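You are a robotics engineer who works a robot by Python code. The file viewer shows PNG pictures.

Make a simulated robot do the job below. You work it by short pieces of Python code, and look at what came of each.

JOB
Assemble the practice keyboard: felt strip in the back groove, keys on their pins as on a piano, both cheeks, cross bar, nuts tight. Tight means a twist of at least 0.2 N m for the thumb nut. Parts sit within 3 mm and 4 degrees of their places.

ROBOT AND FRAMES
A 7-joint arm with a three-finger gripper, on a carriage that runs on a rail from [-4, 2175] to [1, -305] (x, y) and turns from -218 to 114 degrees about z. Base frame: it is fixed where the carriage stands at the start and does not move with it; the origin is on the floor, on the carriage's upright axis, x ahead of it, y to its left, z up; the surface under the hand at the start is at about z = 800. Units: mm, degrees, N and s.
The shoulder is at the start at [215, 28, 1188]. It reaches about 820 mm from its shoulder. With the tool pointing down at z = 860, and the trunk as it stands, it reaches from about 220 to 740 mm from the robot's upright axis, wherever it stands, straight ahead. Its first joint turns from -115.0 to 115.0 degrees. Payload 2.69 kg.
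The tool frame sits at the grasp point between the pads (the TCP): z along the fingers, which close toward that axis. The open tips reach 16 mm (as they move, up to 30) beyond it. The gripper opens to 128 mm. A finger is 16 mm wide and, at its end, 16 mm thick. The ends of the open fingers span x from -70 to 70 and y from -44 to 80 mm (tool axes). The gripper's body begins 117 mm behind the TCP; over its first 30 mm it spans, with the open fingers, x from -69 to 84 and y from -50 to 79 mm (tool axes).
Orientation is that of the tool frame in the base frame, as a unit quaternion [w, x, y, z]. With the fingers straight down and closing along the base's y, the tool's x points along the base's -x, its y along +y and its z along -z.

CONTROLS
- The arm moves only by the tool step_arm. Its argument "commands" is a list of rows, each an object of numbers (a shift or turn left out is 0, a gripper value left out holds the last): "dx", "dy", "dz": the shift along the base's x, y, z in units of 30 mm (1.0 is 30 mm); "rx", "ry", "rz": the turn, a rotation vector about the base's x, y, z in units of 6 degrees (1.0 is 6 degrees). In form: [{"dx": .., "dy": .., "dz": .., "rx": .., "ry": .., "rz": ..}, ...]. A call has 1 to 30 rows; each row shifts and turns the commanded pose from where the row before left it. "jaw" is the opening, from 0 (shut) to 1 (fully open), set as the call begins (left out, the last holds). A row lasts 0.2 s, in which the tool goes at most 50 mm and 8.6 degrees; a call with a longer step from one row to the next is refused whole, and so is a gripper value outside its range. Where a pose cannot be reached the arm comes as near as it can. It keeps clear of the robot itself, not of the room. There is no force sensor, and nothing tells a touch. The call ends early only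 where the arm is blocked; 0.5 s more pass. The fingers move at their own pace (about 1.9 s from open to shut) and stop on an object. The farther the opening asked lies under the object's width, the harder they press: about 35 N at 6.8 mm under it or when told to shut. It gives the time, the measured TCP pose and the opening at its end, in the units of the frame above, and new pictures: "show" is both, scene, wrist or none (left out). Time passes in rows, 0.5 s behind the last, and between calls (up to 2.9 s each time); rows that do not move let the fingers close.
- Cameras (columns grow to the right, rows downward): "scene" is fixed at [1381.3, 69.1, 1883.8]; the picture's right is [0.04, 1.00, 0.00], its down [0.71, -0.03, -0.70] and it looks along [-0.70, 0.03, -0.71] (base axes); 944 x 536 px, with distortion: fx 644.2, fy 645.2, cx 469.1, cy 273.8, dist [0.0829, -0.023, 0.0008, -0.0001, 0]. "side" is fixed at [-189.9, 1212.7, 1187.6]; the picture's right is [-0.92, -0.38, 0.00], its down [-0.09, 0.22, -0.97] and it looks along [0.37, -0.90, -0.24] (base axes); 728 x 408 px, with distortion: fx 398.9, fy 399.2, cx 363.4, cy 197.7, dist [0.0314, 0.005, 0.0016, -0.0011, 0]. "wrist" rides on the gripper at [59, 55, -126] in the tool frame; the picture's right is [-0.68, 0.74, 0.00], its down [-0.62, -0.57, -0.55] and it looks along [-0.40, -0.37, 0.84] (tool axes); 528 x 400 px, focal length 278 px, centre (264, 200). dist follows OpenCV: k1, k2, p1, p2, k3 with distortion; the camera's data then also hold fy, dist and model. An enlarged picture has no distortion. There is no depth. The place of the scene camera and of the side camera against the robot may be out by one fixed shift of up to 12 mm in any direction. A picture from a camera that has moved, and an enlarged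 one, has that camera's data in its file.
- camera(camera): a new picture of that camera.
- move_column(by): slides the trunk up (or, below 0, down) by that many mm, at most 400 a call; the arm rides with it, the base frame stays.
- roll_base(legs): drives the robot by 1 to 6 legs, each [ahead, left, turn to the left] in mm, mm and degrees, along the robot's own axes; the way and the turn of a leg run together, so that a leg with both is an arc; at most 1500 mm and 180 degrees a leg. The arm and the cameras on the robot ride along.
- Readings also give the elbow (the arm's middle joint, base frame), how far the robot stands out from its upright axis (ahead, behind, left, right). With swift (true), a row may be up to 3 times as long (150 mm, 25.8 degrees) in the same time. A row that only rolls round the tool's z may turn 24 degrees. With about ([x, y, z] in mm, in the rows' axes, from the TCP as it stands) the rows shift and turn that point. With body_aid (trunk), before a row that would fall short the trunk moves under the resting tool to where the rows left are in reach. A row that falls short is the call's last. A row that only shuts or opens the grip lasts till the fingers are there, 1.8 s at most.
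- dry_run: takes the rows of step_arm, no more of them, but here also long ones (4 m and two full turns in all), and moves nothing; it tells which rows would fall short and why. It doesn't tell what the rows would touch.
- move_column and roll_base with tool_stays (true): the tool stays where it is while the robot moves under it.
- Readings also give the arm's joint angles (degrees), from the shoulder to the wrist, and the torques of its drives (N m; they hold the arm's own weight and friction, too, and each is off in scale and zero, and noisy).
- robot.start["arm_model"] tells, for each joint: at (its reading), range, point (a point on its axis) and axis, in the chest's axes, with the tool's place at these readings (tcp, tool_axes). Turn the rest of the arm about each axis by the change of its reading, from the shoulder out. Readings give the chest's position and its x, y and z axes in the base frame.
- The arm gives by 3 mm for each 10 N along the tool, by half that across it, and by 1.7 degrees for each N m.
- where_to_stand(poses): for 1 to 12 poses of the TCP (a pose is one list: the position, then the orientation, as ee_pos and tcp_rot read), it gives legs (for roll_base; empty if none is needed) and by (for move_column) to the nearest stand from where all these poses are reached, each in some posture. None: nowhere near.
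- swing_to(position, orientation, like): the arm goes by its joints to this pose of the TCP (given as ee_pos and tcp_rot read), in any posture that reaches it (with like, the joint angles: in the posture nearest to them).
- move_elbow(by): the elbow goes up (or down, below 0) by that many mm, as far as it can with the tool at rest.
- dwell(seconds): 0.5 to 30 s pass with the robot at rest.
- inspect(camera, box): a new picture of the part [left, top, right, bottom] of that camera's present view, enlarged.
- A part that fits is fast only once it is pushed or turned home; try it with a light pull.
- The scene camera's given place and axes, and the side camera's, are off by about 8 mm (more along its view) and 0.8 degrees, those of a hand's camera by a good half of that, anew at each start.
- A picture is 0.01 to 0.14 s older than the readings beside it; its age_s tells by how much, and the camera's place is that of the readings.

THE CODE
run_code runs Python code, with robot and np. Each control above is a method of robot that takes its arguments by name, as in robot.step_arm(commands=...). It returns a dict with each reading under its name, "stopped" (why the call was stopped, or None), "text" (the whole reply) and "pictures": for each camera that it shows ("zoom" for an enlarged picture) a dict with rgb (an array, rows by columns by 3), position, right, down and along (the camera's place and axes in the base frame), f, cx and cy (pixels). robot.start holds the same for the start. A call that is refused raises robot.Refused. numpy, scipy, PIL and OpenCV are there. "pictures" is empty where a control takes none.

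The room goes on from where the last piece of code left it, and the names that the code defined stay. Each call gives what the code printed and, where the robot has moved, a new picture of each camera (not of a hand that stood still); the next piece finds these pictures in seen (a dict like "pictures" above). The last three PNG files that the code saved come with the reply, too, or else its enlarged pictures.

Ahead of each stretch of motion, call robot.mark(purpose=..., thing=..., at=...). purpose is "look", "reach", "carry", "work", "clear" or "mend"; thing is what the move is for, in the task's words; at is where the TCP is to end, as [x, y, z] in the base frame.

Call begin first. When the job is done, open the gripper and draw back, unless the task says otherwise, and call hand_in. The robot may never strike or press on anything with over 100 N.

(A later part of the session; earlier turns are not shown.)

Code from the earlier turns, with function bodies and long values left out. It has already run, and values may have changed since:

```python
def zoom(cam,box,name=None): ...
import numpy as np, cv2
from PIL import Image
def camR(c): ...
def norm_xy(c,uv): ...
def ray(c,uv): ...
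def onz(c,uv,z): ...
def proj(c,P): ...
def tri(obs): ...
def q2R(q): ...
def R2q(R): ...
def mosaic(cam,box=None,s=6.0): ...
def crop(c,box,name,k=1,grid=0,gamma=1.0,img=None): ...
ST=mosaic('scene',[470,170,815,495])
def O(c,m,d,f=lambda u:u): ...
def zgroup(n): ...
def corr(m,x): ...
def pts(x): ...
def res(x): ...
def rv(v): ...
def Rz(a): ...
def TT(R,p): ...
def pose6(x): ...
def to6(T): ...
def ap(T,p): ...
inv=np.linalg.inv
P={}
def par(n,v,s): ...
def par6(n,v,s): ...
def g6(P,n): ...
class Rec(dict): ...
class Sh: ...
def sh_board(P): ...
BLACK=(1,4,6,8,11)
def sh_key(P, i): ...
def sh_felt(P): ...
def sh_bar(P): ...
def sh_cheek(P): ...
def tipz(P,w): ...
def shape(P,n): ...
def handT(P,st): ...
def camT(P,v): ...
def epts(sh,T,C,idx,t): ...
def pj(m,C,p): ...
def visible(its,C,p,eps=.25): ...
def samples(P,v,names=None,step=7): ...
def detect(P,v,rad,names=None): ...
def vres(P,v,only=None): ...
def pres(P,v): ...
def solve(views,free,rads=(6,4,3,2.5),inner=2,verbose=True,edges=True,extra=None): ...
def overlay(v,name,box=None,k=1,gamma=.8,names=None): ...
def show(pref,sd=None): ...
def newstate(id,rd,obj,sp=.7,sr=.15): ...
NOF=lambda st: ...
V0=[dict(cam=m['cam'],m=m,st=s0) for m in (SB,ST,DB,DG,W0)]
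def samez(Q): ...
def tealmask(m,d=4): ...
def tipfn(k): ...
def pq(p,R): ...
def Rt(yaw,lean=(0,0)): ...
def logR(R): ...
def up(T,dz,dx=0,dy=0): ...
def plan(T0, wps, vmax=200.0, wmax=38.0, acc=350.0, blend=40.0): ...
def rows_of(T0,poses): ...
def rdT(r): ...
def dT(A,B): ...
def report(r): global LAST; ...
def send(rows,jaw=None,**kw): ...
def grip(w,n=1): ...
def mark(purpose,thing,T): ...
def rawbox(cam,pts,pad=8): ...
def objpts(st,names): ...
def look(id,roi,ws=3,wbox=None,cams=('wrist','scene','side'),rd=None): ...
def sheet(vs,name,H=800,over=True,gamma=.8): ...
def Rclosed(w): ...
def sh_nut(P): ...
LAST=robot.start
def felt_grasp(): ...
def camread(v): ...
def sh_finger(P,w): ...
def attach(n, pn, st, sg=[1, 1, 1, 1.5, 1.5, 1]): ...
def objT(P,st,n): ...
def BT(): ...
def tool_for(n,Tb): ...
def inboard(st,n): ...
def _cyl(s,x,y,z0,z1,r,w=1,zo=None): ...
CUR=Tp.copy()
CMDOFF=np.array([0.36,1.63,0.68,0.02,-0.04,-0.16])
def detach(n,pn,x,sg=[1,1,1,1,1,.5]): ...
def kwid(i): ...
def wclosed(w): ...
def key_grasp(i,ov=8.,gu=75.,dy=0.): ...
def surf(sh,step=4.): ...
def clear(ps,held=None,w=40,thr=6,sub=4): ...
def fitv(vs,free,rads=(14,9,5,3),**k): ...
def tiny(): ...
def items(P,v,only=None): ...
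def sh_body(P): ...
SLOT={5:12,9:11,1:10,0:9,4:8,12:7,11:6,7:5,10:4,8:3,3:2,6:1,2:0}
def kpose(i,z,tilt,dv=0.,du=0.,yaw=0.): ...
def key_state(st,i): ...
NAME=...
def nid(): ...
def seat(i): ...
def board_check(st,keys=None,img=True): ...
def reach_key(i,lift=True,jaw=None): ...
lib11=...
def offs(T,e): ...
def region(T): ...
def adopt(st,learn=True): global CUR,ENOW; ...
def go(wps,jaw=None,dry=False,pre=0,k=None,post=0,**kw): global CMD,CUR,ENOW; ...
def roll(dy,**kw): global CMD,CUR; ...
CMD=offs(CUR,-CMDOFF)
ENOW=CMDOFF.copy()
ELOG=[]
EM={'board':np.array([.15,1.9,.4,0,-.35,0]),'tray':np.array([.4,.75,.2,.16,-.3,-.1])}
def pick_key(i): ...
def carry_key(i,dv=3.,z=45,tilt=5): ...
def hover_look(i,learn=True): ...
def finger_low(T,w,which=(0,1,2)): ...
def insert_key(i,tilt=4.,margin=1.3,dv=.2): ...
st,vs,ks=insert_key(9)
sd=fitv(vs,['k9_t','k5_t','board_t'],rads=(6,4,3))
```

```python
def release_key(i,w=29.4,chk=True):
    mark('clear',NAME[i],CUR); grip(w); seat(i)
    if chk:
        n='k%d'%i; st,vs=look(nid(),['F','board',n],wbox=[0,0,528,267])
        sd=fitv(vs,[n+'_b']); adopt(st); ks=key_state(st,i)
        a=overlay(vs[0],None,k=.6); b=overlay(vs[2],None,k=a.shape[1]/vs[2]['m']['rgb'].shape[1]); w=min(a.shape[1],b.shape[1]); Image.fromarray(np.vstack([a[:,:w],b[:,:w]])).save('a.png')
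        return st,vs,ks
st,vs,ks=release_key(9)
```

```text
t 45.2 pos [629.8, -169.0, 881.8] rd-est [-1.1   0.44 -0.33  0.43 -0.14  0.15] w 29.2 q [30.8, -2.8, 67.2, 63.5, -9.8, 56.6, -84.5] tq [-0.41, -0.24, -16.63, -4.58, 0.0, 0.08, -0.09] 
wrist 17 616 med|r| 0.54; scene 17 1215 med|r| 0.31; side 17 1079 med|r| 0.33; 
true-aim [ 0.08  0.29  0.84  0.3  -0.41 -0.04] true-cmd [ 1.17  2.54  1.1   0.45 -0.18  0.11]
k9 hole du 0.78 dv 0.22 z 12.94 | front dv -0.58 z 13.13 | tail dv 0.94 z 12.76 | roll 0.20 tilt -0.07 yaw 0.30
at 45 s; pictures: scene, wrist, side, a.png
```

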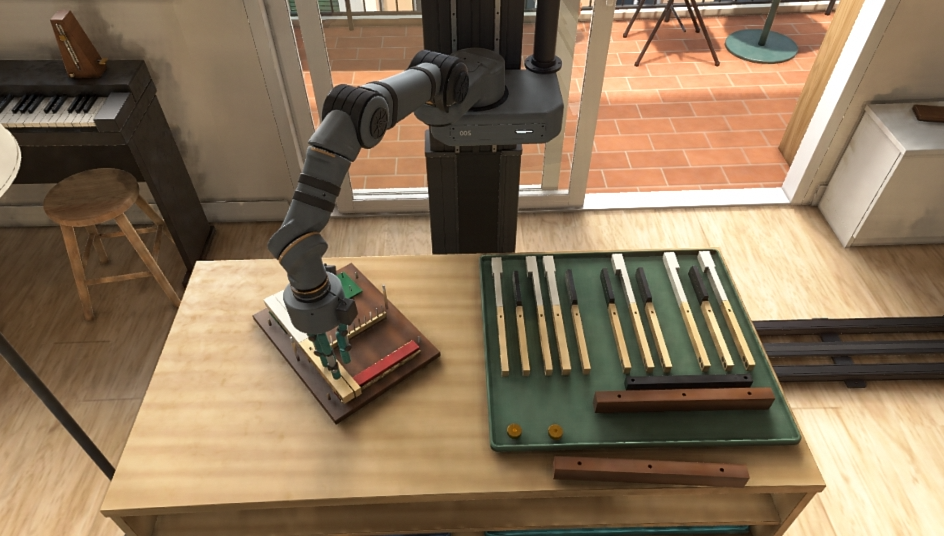

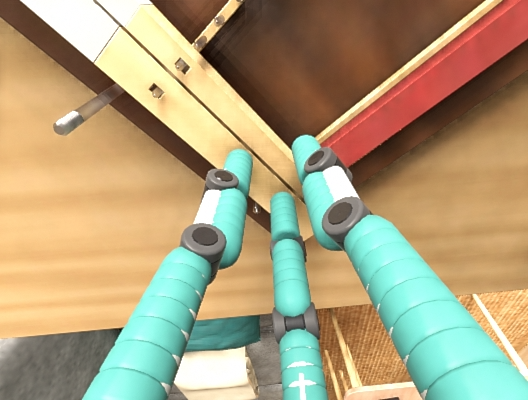

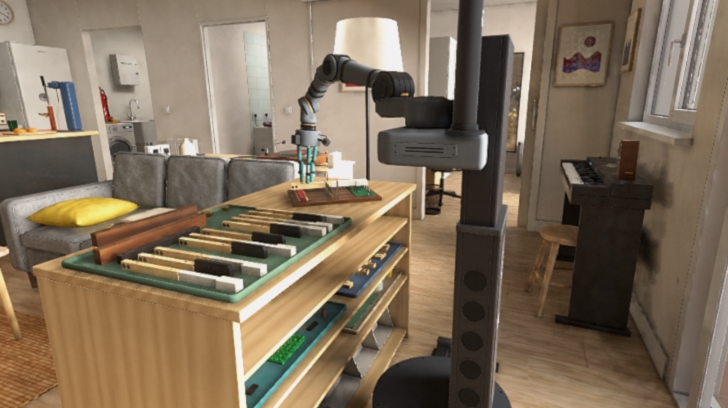

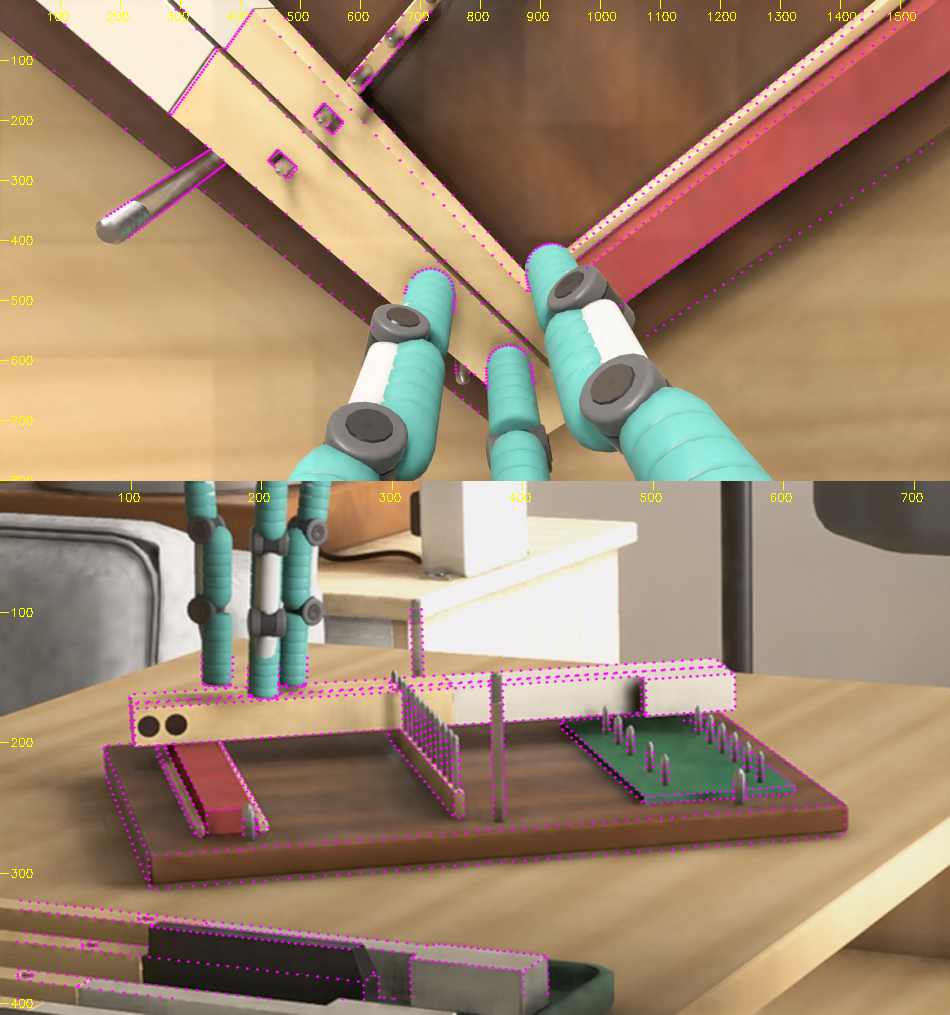

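```python
def fetch(i):
    st,vs=reach_key(i); d=dT(key_grasp(i),CUR); assert np.abs(d[:2]).max()<4 and abs(d[5])<1
    st,vs=pick_key(i); h=g6(P,'k%d_h'%i); assert abs(LAST['grip_width']-wclosed(kwid(i)))<2 and -42.5<h[2]<-38
    return carry_key(i)
st,vs,ks=fetch(1)
```

```text
clear {'F-k5': '3.3@1%'}
16 rows t 48.7 pos [569.8, 197.1, 864.3] rd-est [-0.46  0.88 -0.5   0.23  0.34  0.26] w 29.2 q [-4.0, -6.3, 52.8, 108.0, -4.5, 22.4, 3.4] tq [-0.76, -0.5, -13.74, -2.25, -0.02, -0.11, -0.12] 
wrist 18 512 med|r| 0.24; 
true-aim [-0.15  0.82  0.59  0.28  0.29  0.11] true-cmd [ 0.21  1.65  0.51  0.5   0.01 -0.02]
to grasp [  0.15  -0.82 -15.59  -0.28  -0.29  -0.11]
3 rows t 49.7 pos [569.3, 196.9, 849.6] rd-est [-0.96  0.68 -0.2  -0.23 -0.11  0.03] w 29.2 q [-4.6, -6.0, 55.5, 107.5, -5.6, 19.4, 6.1] tq [-0.98, -0.41, -13.94, -2.32, -0.01, -0.03, -0.07] 
t 50.7 pos [569.4, 197.2, 849.6] rd-est [-0.86  0.98 -0.2  -0.23 -0.11  0.03] w 21.7 q [-4.6, -6.0, 55.5, 107.5, -5.5, 19.4, 6.0] tq [-0.66, -0.48, -13.6, -2.38, -0.07, -0.03, -0.13] 
wrist 19 448 med|r| 0.22; scene 19 772 med|r| 0.29; 
true-aim [ 0.34  1.03 -0.52 -0.23 -0.18  0.16] true-cmd [ 0.61  2.38 -0.22  0.16 -0.28  0.1 ]
key moved [-0.26  0.53  0.01 -0.43  0.02  0.17] in hand [-75.71   4.61 -40.12  -0.2    0.2    0.01]
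clear {'k1-k9': '1.8@100%'}
18 rows t 54.8 pos [620.8, -158.8, 908.3] rd-est [ 0.42 -0.91 -0.47  0.47 -0.03 -0.08] w 21.7 q [31.3, -3.5, 59.9, 73.4, -6.7, 52.6, -84.3] tq [-0.73, -0.37, -17.05, -4.03, 0.09, -0.09, -0.05] 
wrist 20 680 med|r| 0.65; scene 20 1390 med|r| 0.34; side 20 1139 med|r| 0.45; 
true-aim [ 0.02 -0.19  0.23  0.21 -0.04 -0.02] true-cmd [ 0.54  1.73  0.67  0.38 -0.32 -0.02]
in hand [-75.73   4.69 -40.11   0.15   0.34  -0.03]
k1 hole du 0.01 dv 3.05 z 45.05 | front dv 3.54 z 35.61 | tail dv 2.41 z 57.25 | roll 0.49 tilt 5.01 yaw -0.24
at 55 s; pictures: scene, wrist, side, a.png
```

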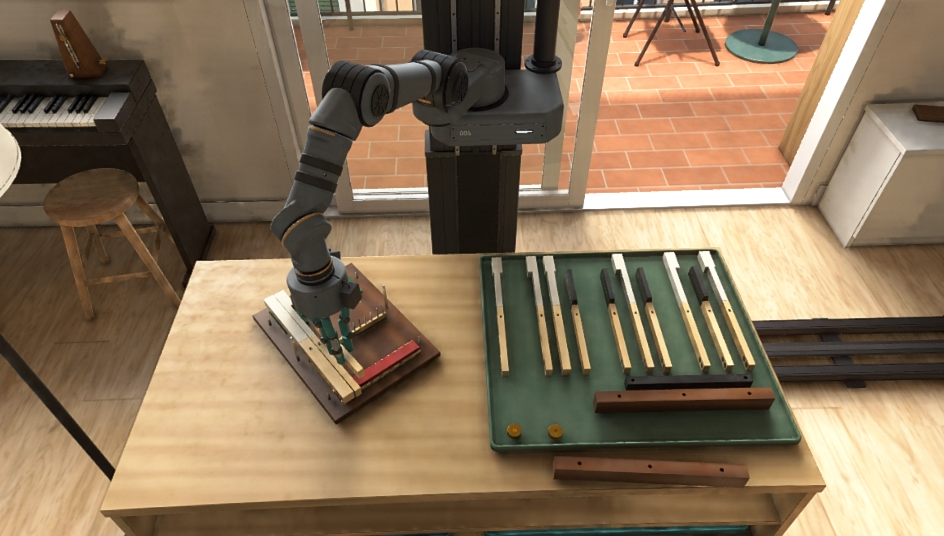

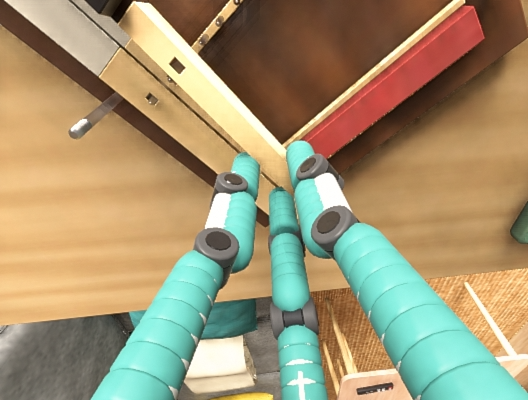

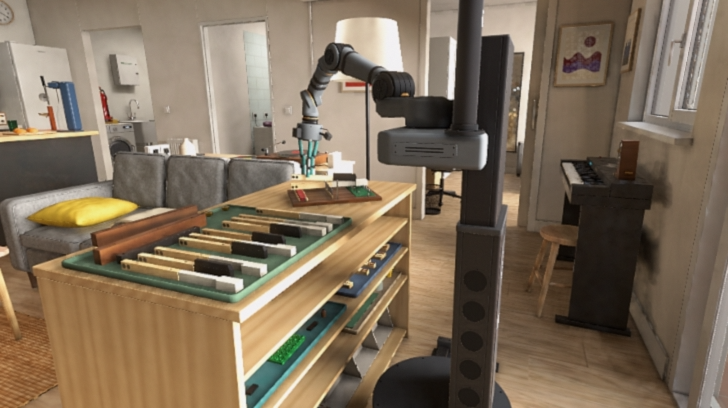

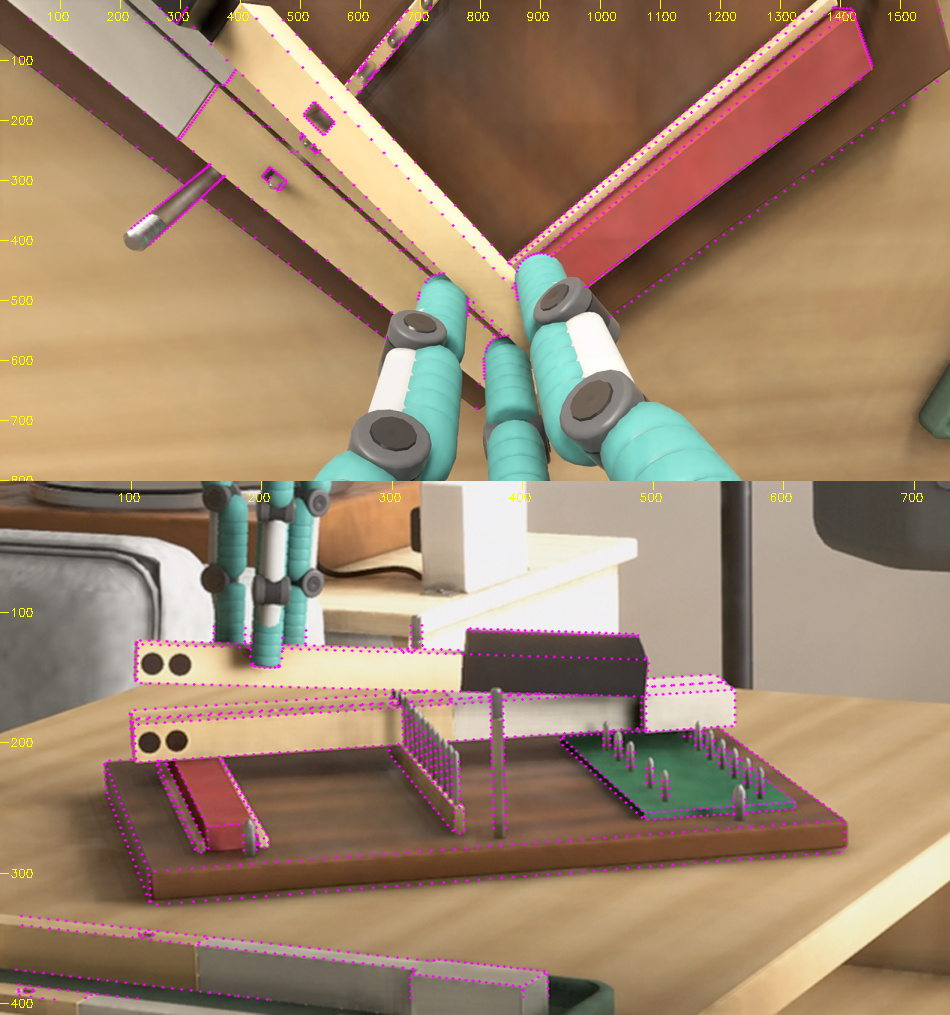

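```python
def insert_key(i,tilt=4.,margin=1.3,dv=.1):
    n='k%d'%i; w=LAST['grip_width']; d1,d2=(1.0,.7) if i in BLACK else (-.3,.1)
    zf=19+33+margin-finger_low(tool_for(n,kpose(i,19,tilt)),w); print('zf',zf)
    wps=[(tool_for(n,kpose(i,42,5,dv=dv,du=d1,yaw=-.05)),20,1.5),(tool_for(n,kpose(i,34,4.8,dv=dv,du=(d1+d2)/2,yaw=-.05)),18,3),(tool_for(n,kpose(i,zf,tilt,dv=dv,du=d2)),22)]
    mark('carry',NAME[i],wps[-1][0]); go(wps)
    return hover_look(i,learn=False)
def put(i,w=29.4):
    st,vs,ks=insert_key(i)
    assert ks[2]<23 and ks[4]<16.5 and abs(ks[1])<1.8 and abs(ks[3])<1.8, 'not home'
    st,vs,ks=release_key(i,w)
    assert abs(ks[2]-13)<.8 and abs(ks[4]-13)<1 and abs(ks[6]-13)<1, 'not seated'
    return st,vs,ks
st,vs,ks=put(1)
```

```text
zf 19.18850381277892
8 rows t 56.7 pos [623.8, -158.9, 880.8] rd-est [ 0.8   0.04 -1.11  0.17  0.22 -0.2 ] w 21.7 q [30.6, -3.3, 64.3, 71.0, -7.4, 50.2, -82.3] tq [-0.55, -0.28, -17.25, -3.99, 0.23, -0.08, -0.09] 
wrist 21 663 med|r| 0.53; scene 21 1286 med|r| 0.33; side 21 997 med|r| 0.34; 
true-aim [ 0.3  -0.04 -0.53  0.05  0.1  -0.17] true-cmd [ 0.84  1.76  0.05  0.35 -0.2  -0.19]
in hand [-75.66   4.74 -39.87   0.14   0.32   0.  ]
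k1 hole du 0.94 dv 0.23 z 18.98 | front dv 0.51 z 11.50 | tail dv -0.13 z 28.66 | roll 0.09 tilt 3.97 yaw -0.15
t 57.4 pos [624.0, -158.8, 880.9] rd-est [ 0.69  0.19 -0.48  0.12  0.47 -0.02] w 29.2 q [30.5, -3.2, 64.7, 69.9, -8.1, 51.5, -82.3] tq [-1.32, -0.75, -16.54, -4.7, -0.05, 0.11, -0.05] 
wrist 22 700 med|r| 0.46; scene 22 1268 med|r| 0.34; side 22 1077 med|r| 0.38; 
true-aim [ 0.28  0.16  0.08  0.09  0.41 -0.01] true-cmd [ 1.12  1.91  0.13  0.44  0.21 -0.2 ]
k1 hole du 0.52 dv 0.07 z 13.21 | front dv -0.13 z 13.58 | tail dv 0.33 z 12.72 | roll 0.01 tilt -0.20 yaw 0.11
at 57 s; pictures: scene, wrist, side, a.png
```

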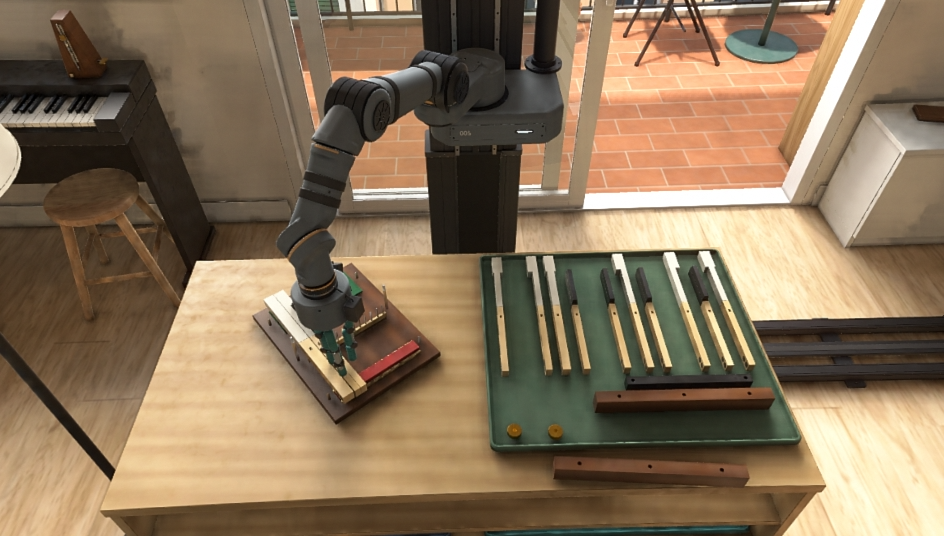

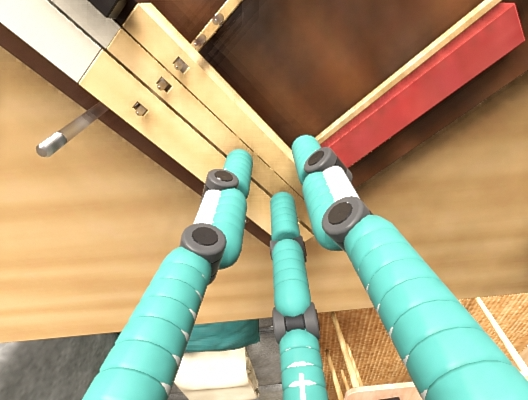

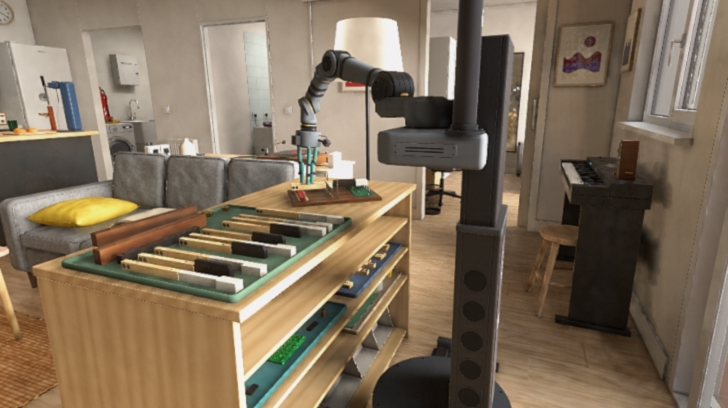

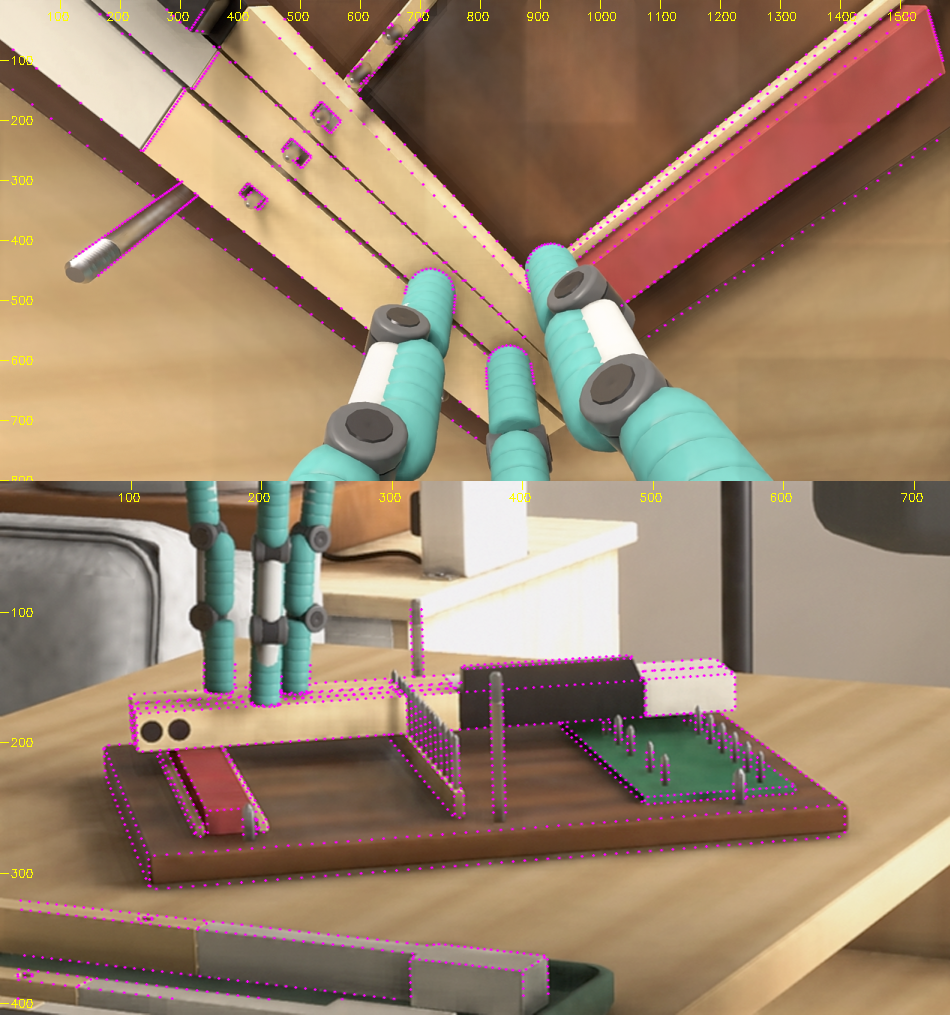

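```python
def hover_ok(ks): assert 41<ks[2]<48 and 0.5<ks[1]<5.5 and abs(ks[0])<2.5 and abs(ks[7])<1.5 and abs(ks[3]-ks[1])<2, 'hover off'
st,vs,ks=fetch(0); hover_ok(ks)
st,vs,ks=put(0)
```

```text
clear {'F-k1': '3.1@1%', 'F-k5': '2.2@1%', 'F-k9': '2.0@1%'}
14 rows t 60.6 pos [573.5, 154.1, 864.9] rd-est [ 3.19 -0.48  0.11  0.11  0.    0.37] w 29.2 q [-0.7, -4.6, 52.5, 108.9, -5.2, 21.4, -0.6] tq [-0.11, -0.71, -13.17, -2.26, 0.03, -0.1, -0.11] 
wrist 23 396 med|r| 0.24; 
true-aim [ 3.1   0.48  0.73  0.   -0.06  0.26] true-cmd [ 3.5   1.86  0.73  0.26 -0.29  0.21]
to grasp [ -3.1   -0.48 -15.73  -0.     0.06  -0.26]
3 rows t 61.7 pos [568.7, 156.3, 849.8] rd-est [-1.61  1.72  0.01  0.11 -0.11 -0.32] w 29.2 q [-1.0, -4.5, 54.9, 109.2, -4.3, 18.2, 0.8] tq [-0.48, -0.39, -13.53, -2.3, -0.01, -0.19, -0.1] 
t 62.4 pos [568.7, 156.4, 849.7] rd-est [-1.61  1.82 -0.09  0.11  0.   -0.2 ] w 21.5 q [-1.0, -4.5, 54.9, 109.2, -4.3, 18.3, 0.7] tq [-0.43, -0.52, -13.5, -2.68, 0.02, -0.1, -0.11] 
wrist 24 313 med|r| 0.27; scene 24 744 med|r| 0.26; 
true-aim [-1.37  2.    0.28  0.01 -0.21 -0.24] true-cmd [ 0.97  3.68  0.73  0.27 -0.48 -0.13]
key moved [ 0.78  2.29 -0.12  0.04  0.05 -0.2 ] in hand [-73.03   4.72 -41.03   0.03   0.27   0.05]
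clear {'k0-k1': '2.4@100%'}
17 rows t 66.3 pos [610.2, -148.9, 910.8] rd-est [0.25 0.12 1.26 0.2  0.26 0.07] w 21.5 q [31.1, -3.8, 57.1, 79.5, -5.3, 48.5, -82.9] tq [-1.13, -0.77, -16.21, -4.08, 0.13, -0.05, -0.01] 
wrist 25 760 med|r| 0.45; scene 25 1598 med|r| 0.34; side 25 1008 med|r| 0.43; 
true-aim [0.97 0.62 1.31 0.04 0.14 0.02] true-cmd [ 1.65  2.5   1.72  0.32 -0.02 -0.04]
in hand [-72.83   4.66 -41.35   0.04  -0.03  -0.03]
k0 hole du 1.30 dv 2.91 z 46.12 | front dv 3.62 z 32.05 | tail dv 2.27 z 58.80 | roll 0.13 tilt 5.21 yaw -0.26
zf 18.494025214311918
8 rows t 68.2 pos [612.5, -151.2, 882.1] rd-est [ 0.26 -0.79  0.33  0.33  0.46  0.28] w 21.5 q [30.4, -3.6, 62.2, 76.1, -6.6, 47.2, -81.5] tq [-1.0, -0.23, -16.48, -3.94, 0.13, -0.1, -0.08] 
wrist 26 764 med|r| 0.49; scene 26 1412 med|r| 0.34; side 26 894 med|r| 0.41; 
true-aim [ 0.87  0.58 -0.    0.23  0.33  0.21] true-cmd [2.16 2.84 1.22 0.54 0.26 0.16]
in hand [-72.84   4.72 -41.1   -0.01  -0.06   0.01]
k0 hole du 1.01 dv 0.14 z 18.92 | front dv -0.44 z 8.36 | tail dv 0.67 z 28.45 | roll 0.33 tilt 3.91 yaw 0.23
t 69.2 pos [612.6, -150.5, 879.7] rd-est [-0.51 -0.67 -2.07  0.07 -0.12 -0.04] w 29.2 q [30.4, -3.6, 62.2, 76.2, -6.4, 46.9, -81.5] tq [-0.5, -0.35, -16.02, -3.68, -0.04, 0.02, -0.01] 
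wrist 27 808 med|r| 0.46; scene 27 1415 med|r| 0.37; side 27 1020 med|r| 0.50; 
true-aim [ 0.01  0.08 -0.73 -0.1  -0.2  -0.02] true-cmd [2.17 2.93 0.5  0.43 0.06 0.14]
k0 hole du 0.95 dv -0.08 z 13.03 | front dv -0.31 z 13.25 | tail dv 0.13 z 12.84 | roll 0.08 tilt -0.08 yaw 0.09
at 69 s; pictures: scene, wrist, side, a.png
```

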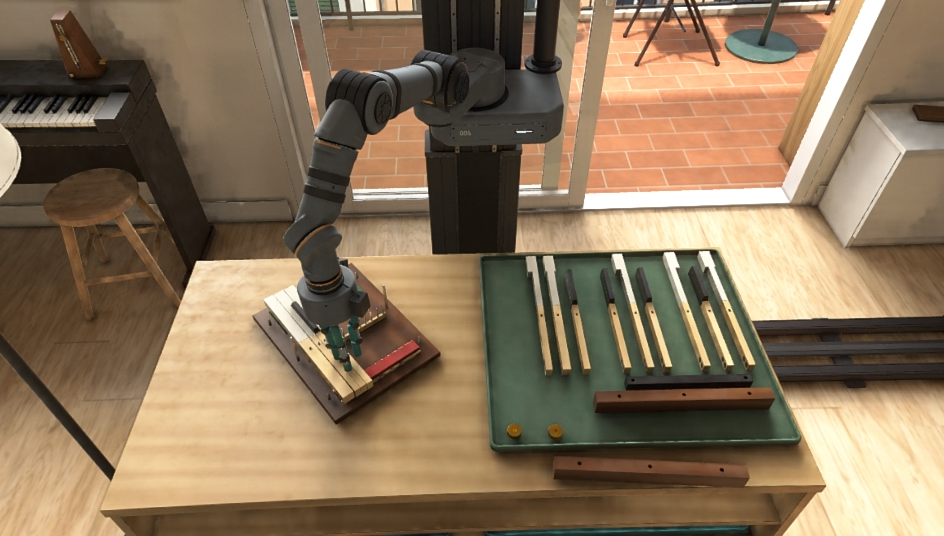

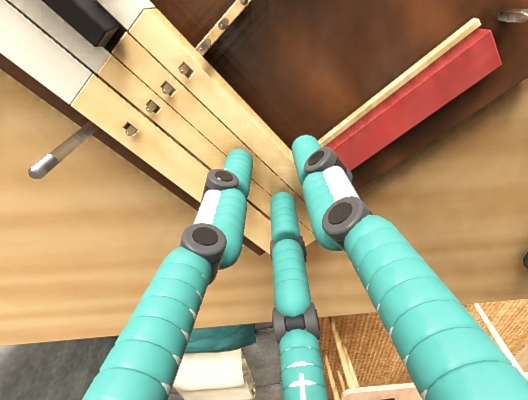

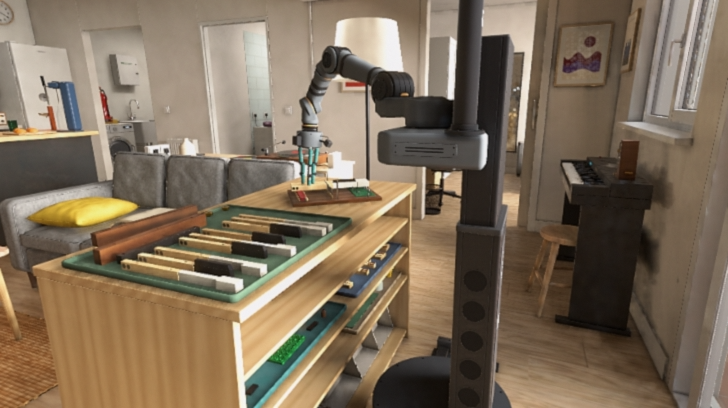

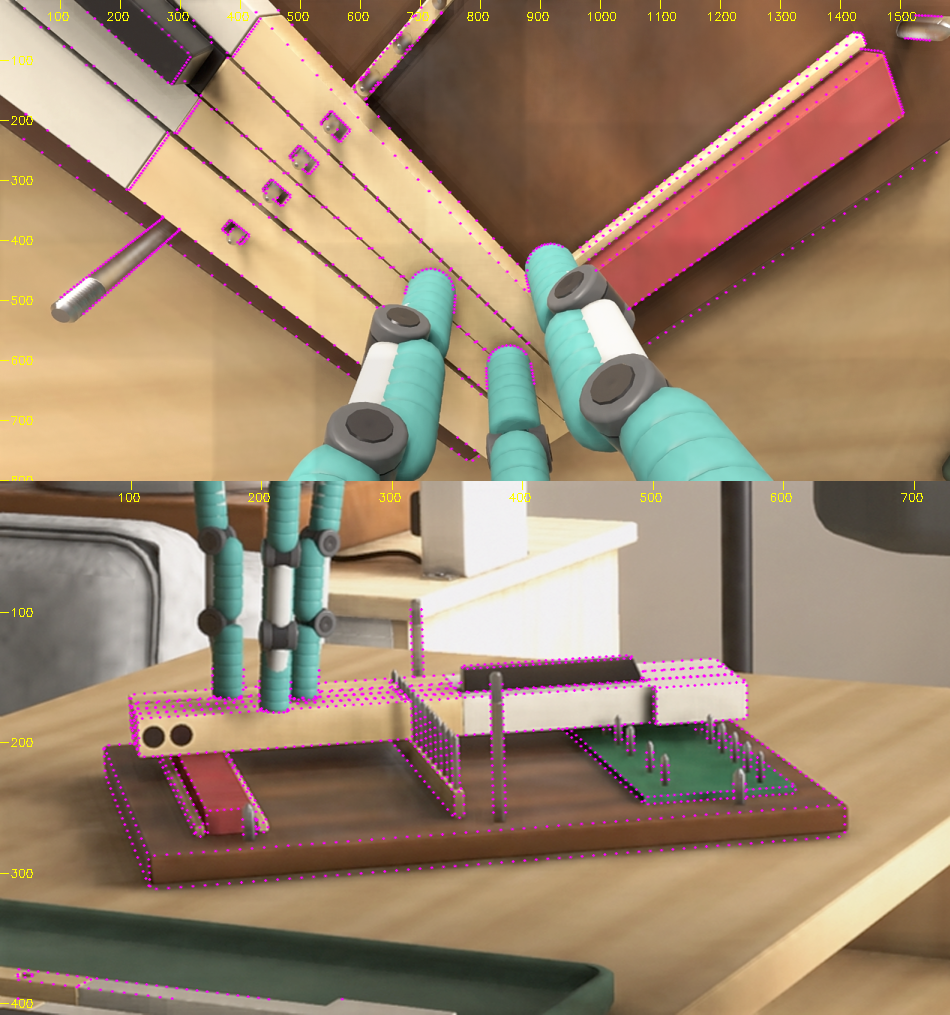

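```python
SLOT.update({8:8,6:3,4:1}); NAME.update({8:'G sharp key',6:'D sharp key',4:'C sharp key'})
DR={8:6.3,12:5.5,11:6.5,7:6.5,10:6.5,6:6.5,3:4.9,4:6.5,2:6.5}
def pre(i): return wclosed(kwid(i))+2*DR[i]
cs_=camT(P,V0[1]); cc=dict(ST); cc['position']=cs_[:3,3]; cc['right'],cc['down'],cc['along']=cs_[:3,:3].T
print('tray rim near G key',onz(cc,[(1690,1000),(1712,1000),(1735,1000)],820))
for e in ELOG: print(e[0],e[1],e[2],e[3])
def adopt(st,learn=True):
    global CUR,ENOW
    H=handT(P,st); print('true-aim',dT(H,CUR),end=' '); ENOW=dT(H,CMD); CUR=H; r=region(H)
    if learn:
        d=ENOW-EM[r]
        for q in EM: EM[q]=EM[q]+d*(.3 if q==r else .15)
    ELOG.append((st['id'],r,ENOW.copy(),learn)); print('true-cmd',ENOW)
def fetch(i):
    st,vs=reach_key(i,jaw=pre(i) if abs(LAST['grip_width']-pre(i))>3.2 else None); d=dT(key_grasp(i),CUR); assert np.abs(d[:2]).max()<5 and abs(d[5])<1
    st,vs=pick_key(i); h=g6(P,'k%d_h'%i); assert abs(LAST['grip_width']-wclosed(kwid(i)))<2 and -42.8<h[2]<-38
    return carry_key(i)
st,vs,ks=fetch(8); hover_ok(ks)
st,vs,ks=put(8,pre(12))
```

```text
tray rim near G key [[559.35 673.08 820.  ]
 [559.63 680.61 820.  ]
 [559.92 688.48 820.  ]]
14 tray [ 0.27  1.09 -0.89  0.39 -0.21 -0.22] True
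15 board [ 0.79  1.14 -0.33  0.31 -0.2  -0.17] True
16 board [1.1  2.25 0.27 0.14 0.23 0.15] False
17 board [ 1.17  2.54  1.1   0.45 -0.18  0.11] True
18 tray [ 0.21  1.65  0.51  0.5   0.01 -0.02] True
19 tray [ 0.61  2.38 -0.22  0.16 -0.28  0.1 ] True
20 board [ 0.54  1.73  0.67  0.38 -0.32 -0.02] True
21 board [ 0.84  1.76  0.05  0.35 -0.2  -0.19] False
22 board [ 1.12  1.91  0.13  0.44  0.21 -0.2 ] True
23 tray [ 3.5   1.86  0.73  0.26 -0.29  0.21] True
24 tray [ 0.97  3.68  0.73  0.27 -0.48 -0.13] True
25 board [ 1.65  2.5   1.72  0.32 -0.02 -0.04] True
26 board [2.16 2.84 1.22 0.54 0.26 0.16] False
27 board [2.17 2.93 0.5  0.43 0.06 0.14] True
clear {'F-k0': '2.7@1%', 'F-k1': '1.5@1%', 'F-k9': '1.7@1%'}
22 rows t 74.3 pos [567.8, 476.4, 865.5] rd-est [-2.1   0.46  0.7   0.34  0.11 -0.16] w 34.1 q [-27.7, -9.7, 67.0, 68.5, -13.2, 51.9, 23.5] tq [-0.99, -0.23, -16.84, -4.38, -0.12, 0.04, -0.03] 
wrist 28 771 med|r| 0.19; 
true-aim [-0.55  1.2   1.75  0.16  0.24  0.14] true-cmd [ 0.57  3.24  2.07  0.42 -0.06  0.12]
to grasp [  0.55  -1.2  -16.75  -0.16  -0.24  -0.14]
3 rows t 75.2 pos [570.0, 477.5, 848.5] rd-est [ 0.1   1.56 -1.3   0.11 -0.11 -0.16] w 34.1 q [-27.8, -9.5, 69.6, 67.5, -13.0, 49.7, 24.5] tq [-0.81, -0.3, -16.94, -3.92, -0.05, -0.13, -0.02] 
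t 76.2 pos [570.1, 477.5, 848.4] rd-est [ 0.2   1.56 -1.4   0.11 -0.23 -0.16] w 21.6 q [-27.8, -9.5, 69.6, 67.5, -13.0, 49.7, 24.5] tq [-0.67, -0.45, -17.13, -4.37, -0.04, -0.09, -0.07] 
wrist 29 580 med|r| 0.22; scene 29 1107 med|r| 0.15; 
true-aim [ 0.8   0.49 -1.04  0.05 -0.11 -0.2 ] true-cmd [ 1.57  3.31  0.42  0.41 -0.26 -0.13]
key moved [ 0.48  0.77  0.09  0.05  0.08 -0.23] in hand [-75.42   4.72 -39.63  -0.     0.19  -0.03]
clear {'k8-k0': '1.5@100%'}
Traceback (most recent call last):
  File "code36", line 19, in <module>
    st,vs,ks=fetch(8); hover_ok(ks)
             ~~~~~^^^
  File "code36", line 18, in fetch
    return carry_key(i)
  File "code29", line 45, in carry_key
    assert all(float(v.split('@')[0])>1.5 for v in c.values())
           ~~~^^^^^^^^^^^^^^^^^^^^^^^^^^^^^^^^^^^^^^^^^^^^^^^^
AssertionError
at 76 s; pictures: scene, wrist, side, 659_zoom.png, 660_zoom.png, 661_zoom.png
```

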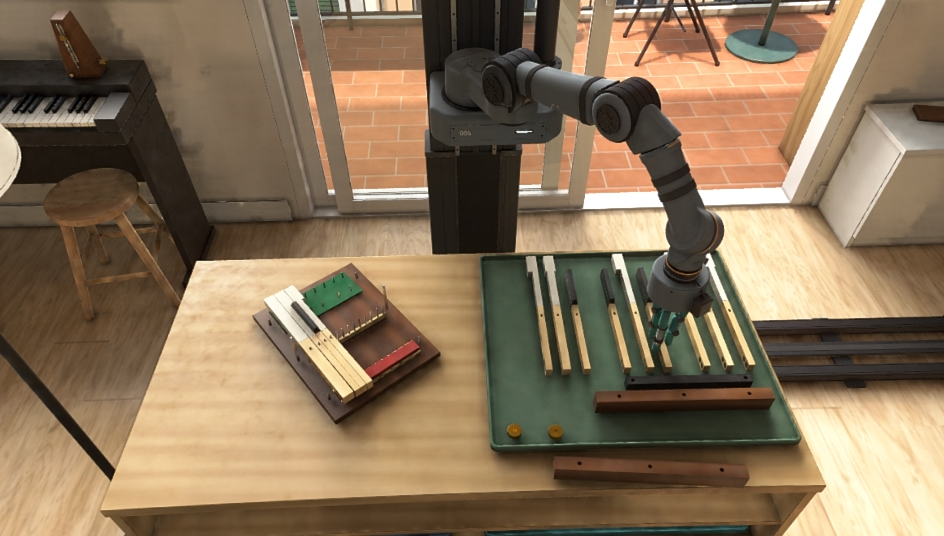

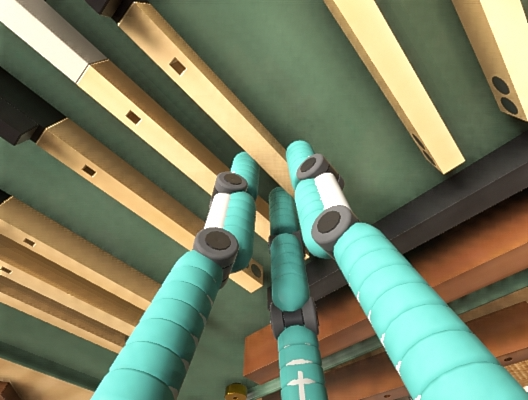

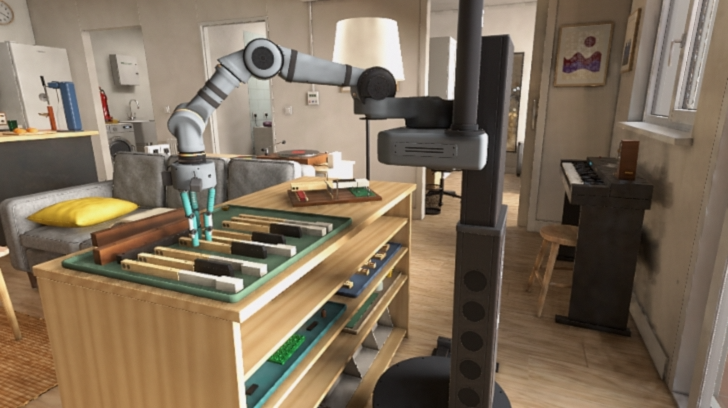

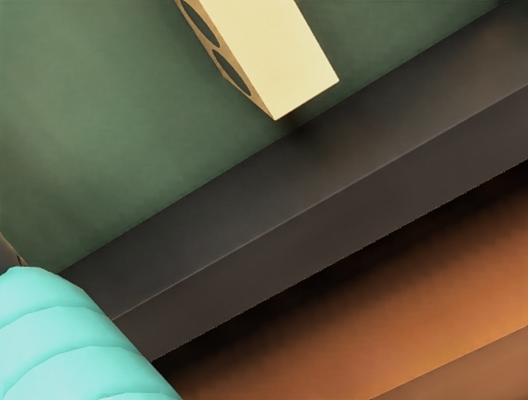

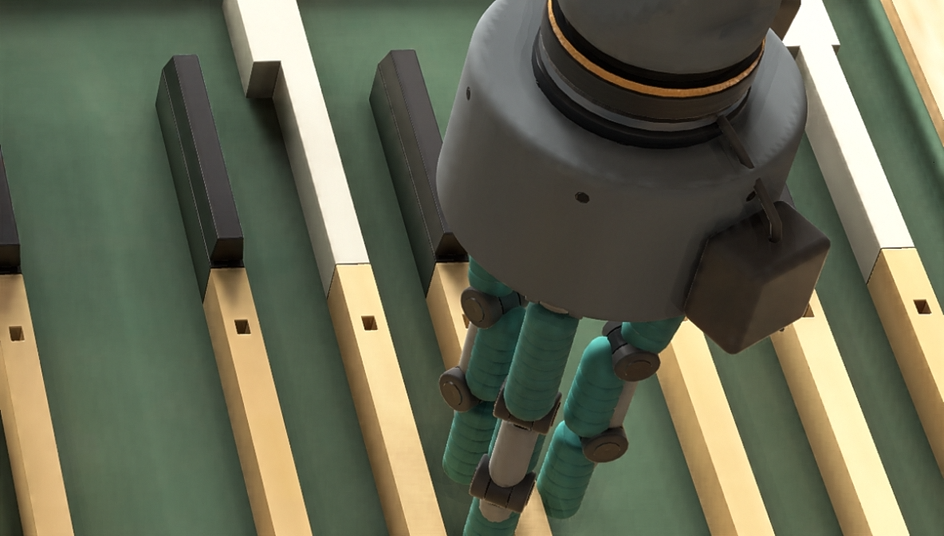

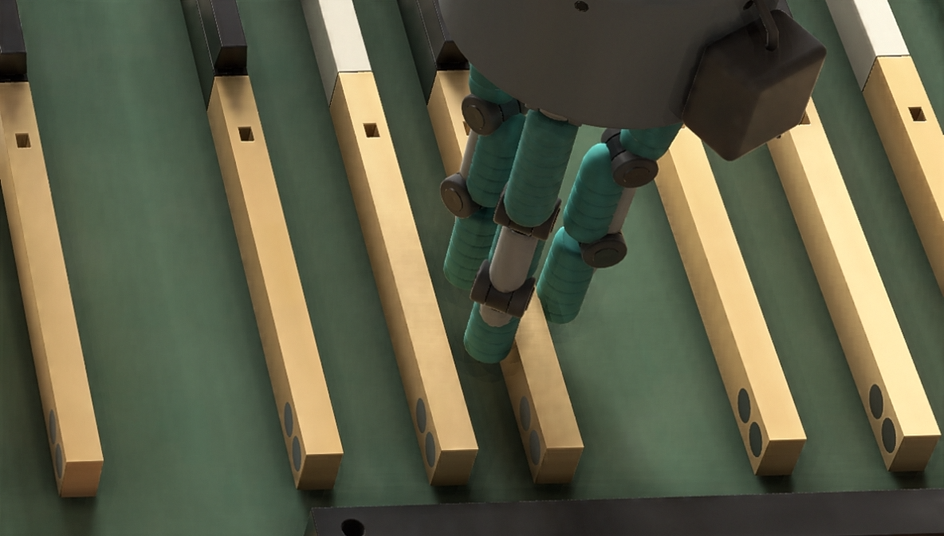

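```python
def adopt(st,learn=True):
    global CUR,ENOW
    H=handT(P,st); print('true-aim',dT(H,CUR),end=' '); ENOW=dT(H,CMD); CUR=H; r=region(H)
    if learn:
        d=ENOW-EM[r]
        for q in EM: EM[q]=EM[q]+d*(.4 if q==r else .3)
    ELOG.append((st['id'],r,ENOW.copy(),learn)); print('true-cmd',ENOW)
print(EM)
def carry_key(i,dv=3.,z=45,tilt=5):
    n='k%d'%i; Th=tool_for(n,kpose(i,z,tilt,dv=dv,du=2. if i in BLACK else -.5,yaw=-.2))
    wps=[(up(CUR,105),150,45),(up(Th,52),200,35),(Th,80)]
    c=clear(plan(CUR,wps),held=n,w=22,thr=5); print('clear',c)
    assert all(float(v.split('@')[0])>1.5 for v in c.values())
    mark('carry',NAME[i],tool_for(n,kpose(i,19,4))); go(wps)
    return hover_look(i)
def hover_ok(ks): assert 41<ks[2]<48.5 and 0.3<ks[1]<6 and abs(ks[0])<4.5 and abs(ks[7])<1.5 and abs(ks[3]-ks[1])<2, 'hover off'
st,vs,ks=carry_key(8); hover_ok(ks)
st,vs,ks=put(8,pre(12))
```

```text
{'board': array([ 1.24,  2.57,  0.87,  0.36, -0.05, -0.  ]), 'tray': array([ 1.14,  2.67,  0.72,  0.34, -0.24, -0.02])}
clear {'k8-k0': '3.4@100%'}
24 rows t 81.3 pos [605.1, -135.8, 909.5] rd-est [-0.19 -0.26  1.23  0.08 -0.11  0.13] w 21.6 q [30.7, -4.5, 55.5, 84.1, -3.9, 44.5, -81.4] tq [-0.72, -0.55, -16.17, -3.9, 0.07, -0.03, 0.02] 
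wrist 30 844 med|r| 0.39; scene 30 1673 med|r| 0.36; side 30 1131 med|r| 0.46; 
true-aim [ 1.33  0.11  2.05 -0.06 -0.14  0.06] true-cmd [ 2.57  2.68  2.92  0.31 -0.19  0.06]
in hand [-75.43   4.64 -39.88  -0.02   0.25  -0.03]
k8 hole du 3.18 dv 2.01 z 46.70 | front dv 2.24 z 37.24 | tail dv 1.71 z 58.93 | roll -0.15 tilt 5.02 yaw -0.13
zf 19.56211115436365
8 rows t 83.8 pos [605.2, -139.2, 880.0] rd-est [-1.25 -1.28 -1.9  -0.16  0.06  0.04] w 21.6 q [30.1, -4.2, 60.0, 81.7, -4.8, 42.5, -79.8] tq [-0.2, -0.07, -16.01, -4.33, -0.03, 0.0, -0.13] 
wrist 31 817 med|r| 0.41; scene 31 1531 med|r| 0.38; side 31 911 med|r| 0.43; 
true-aim [ 0.06  0.47 -1.22 -0.26  0.09  0.12] true-cmd [ 2.23  3.12  1.09  0.07 -0.06  0.15]
in hand [-75.38   4.67 -39.69   0.05   0.14  -0.  ]
k8 hole du 0.88 dv 0.21 z 18.81 | front dv -0.07 z 11.50 | tail dv 0.58 z 28.26 | roll -0.07 tilt 3.88 yaw 0.15
t 84.4 pos [605.2, -139.6, 880.2] rd-est [-1.31 -2.16 -0.47  0.13 -0.14 -0.08] w 33.2 q [30.2, -4.2, 60.0, 81.7, -4.8, 42.5, -79.8] tq [-0.22, -0.46, -15.83, -3.66, -0.04, 0.01, -0.04] 
wrist 32 862 med|r| 0.43; scene 32 1515 med|r| 0.35; side 32 1058 med|r| 0.50; 
true-aim [-0.02 -0.78  0.72 -0.04 -0.12 -0.08] true-cmd [ 2.21  2.35  1.81  0.03 -0.18  0.08]
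k8 hole du 1.31 dv 0.39 z 13.09 | front dv 0.20 z 13.09 | tail dv 0.64 z 13.08 | roll 0.22 tilt -0.00 yaw 0.10
at 84 s; pictures: scene, wrist, side, a.png
```

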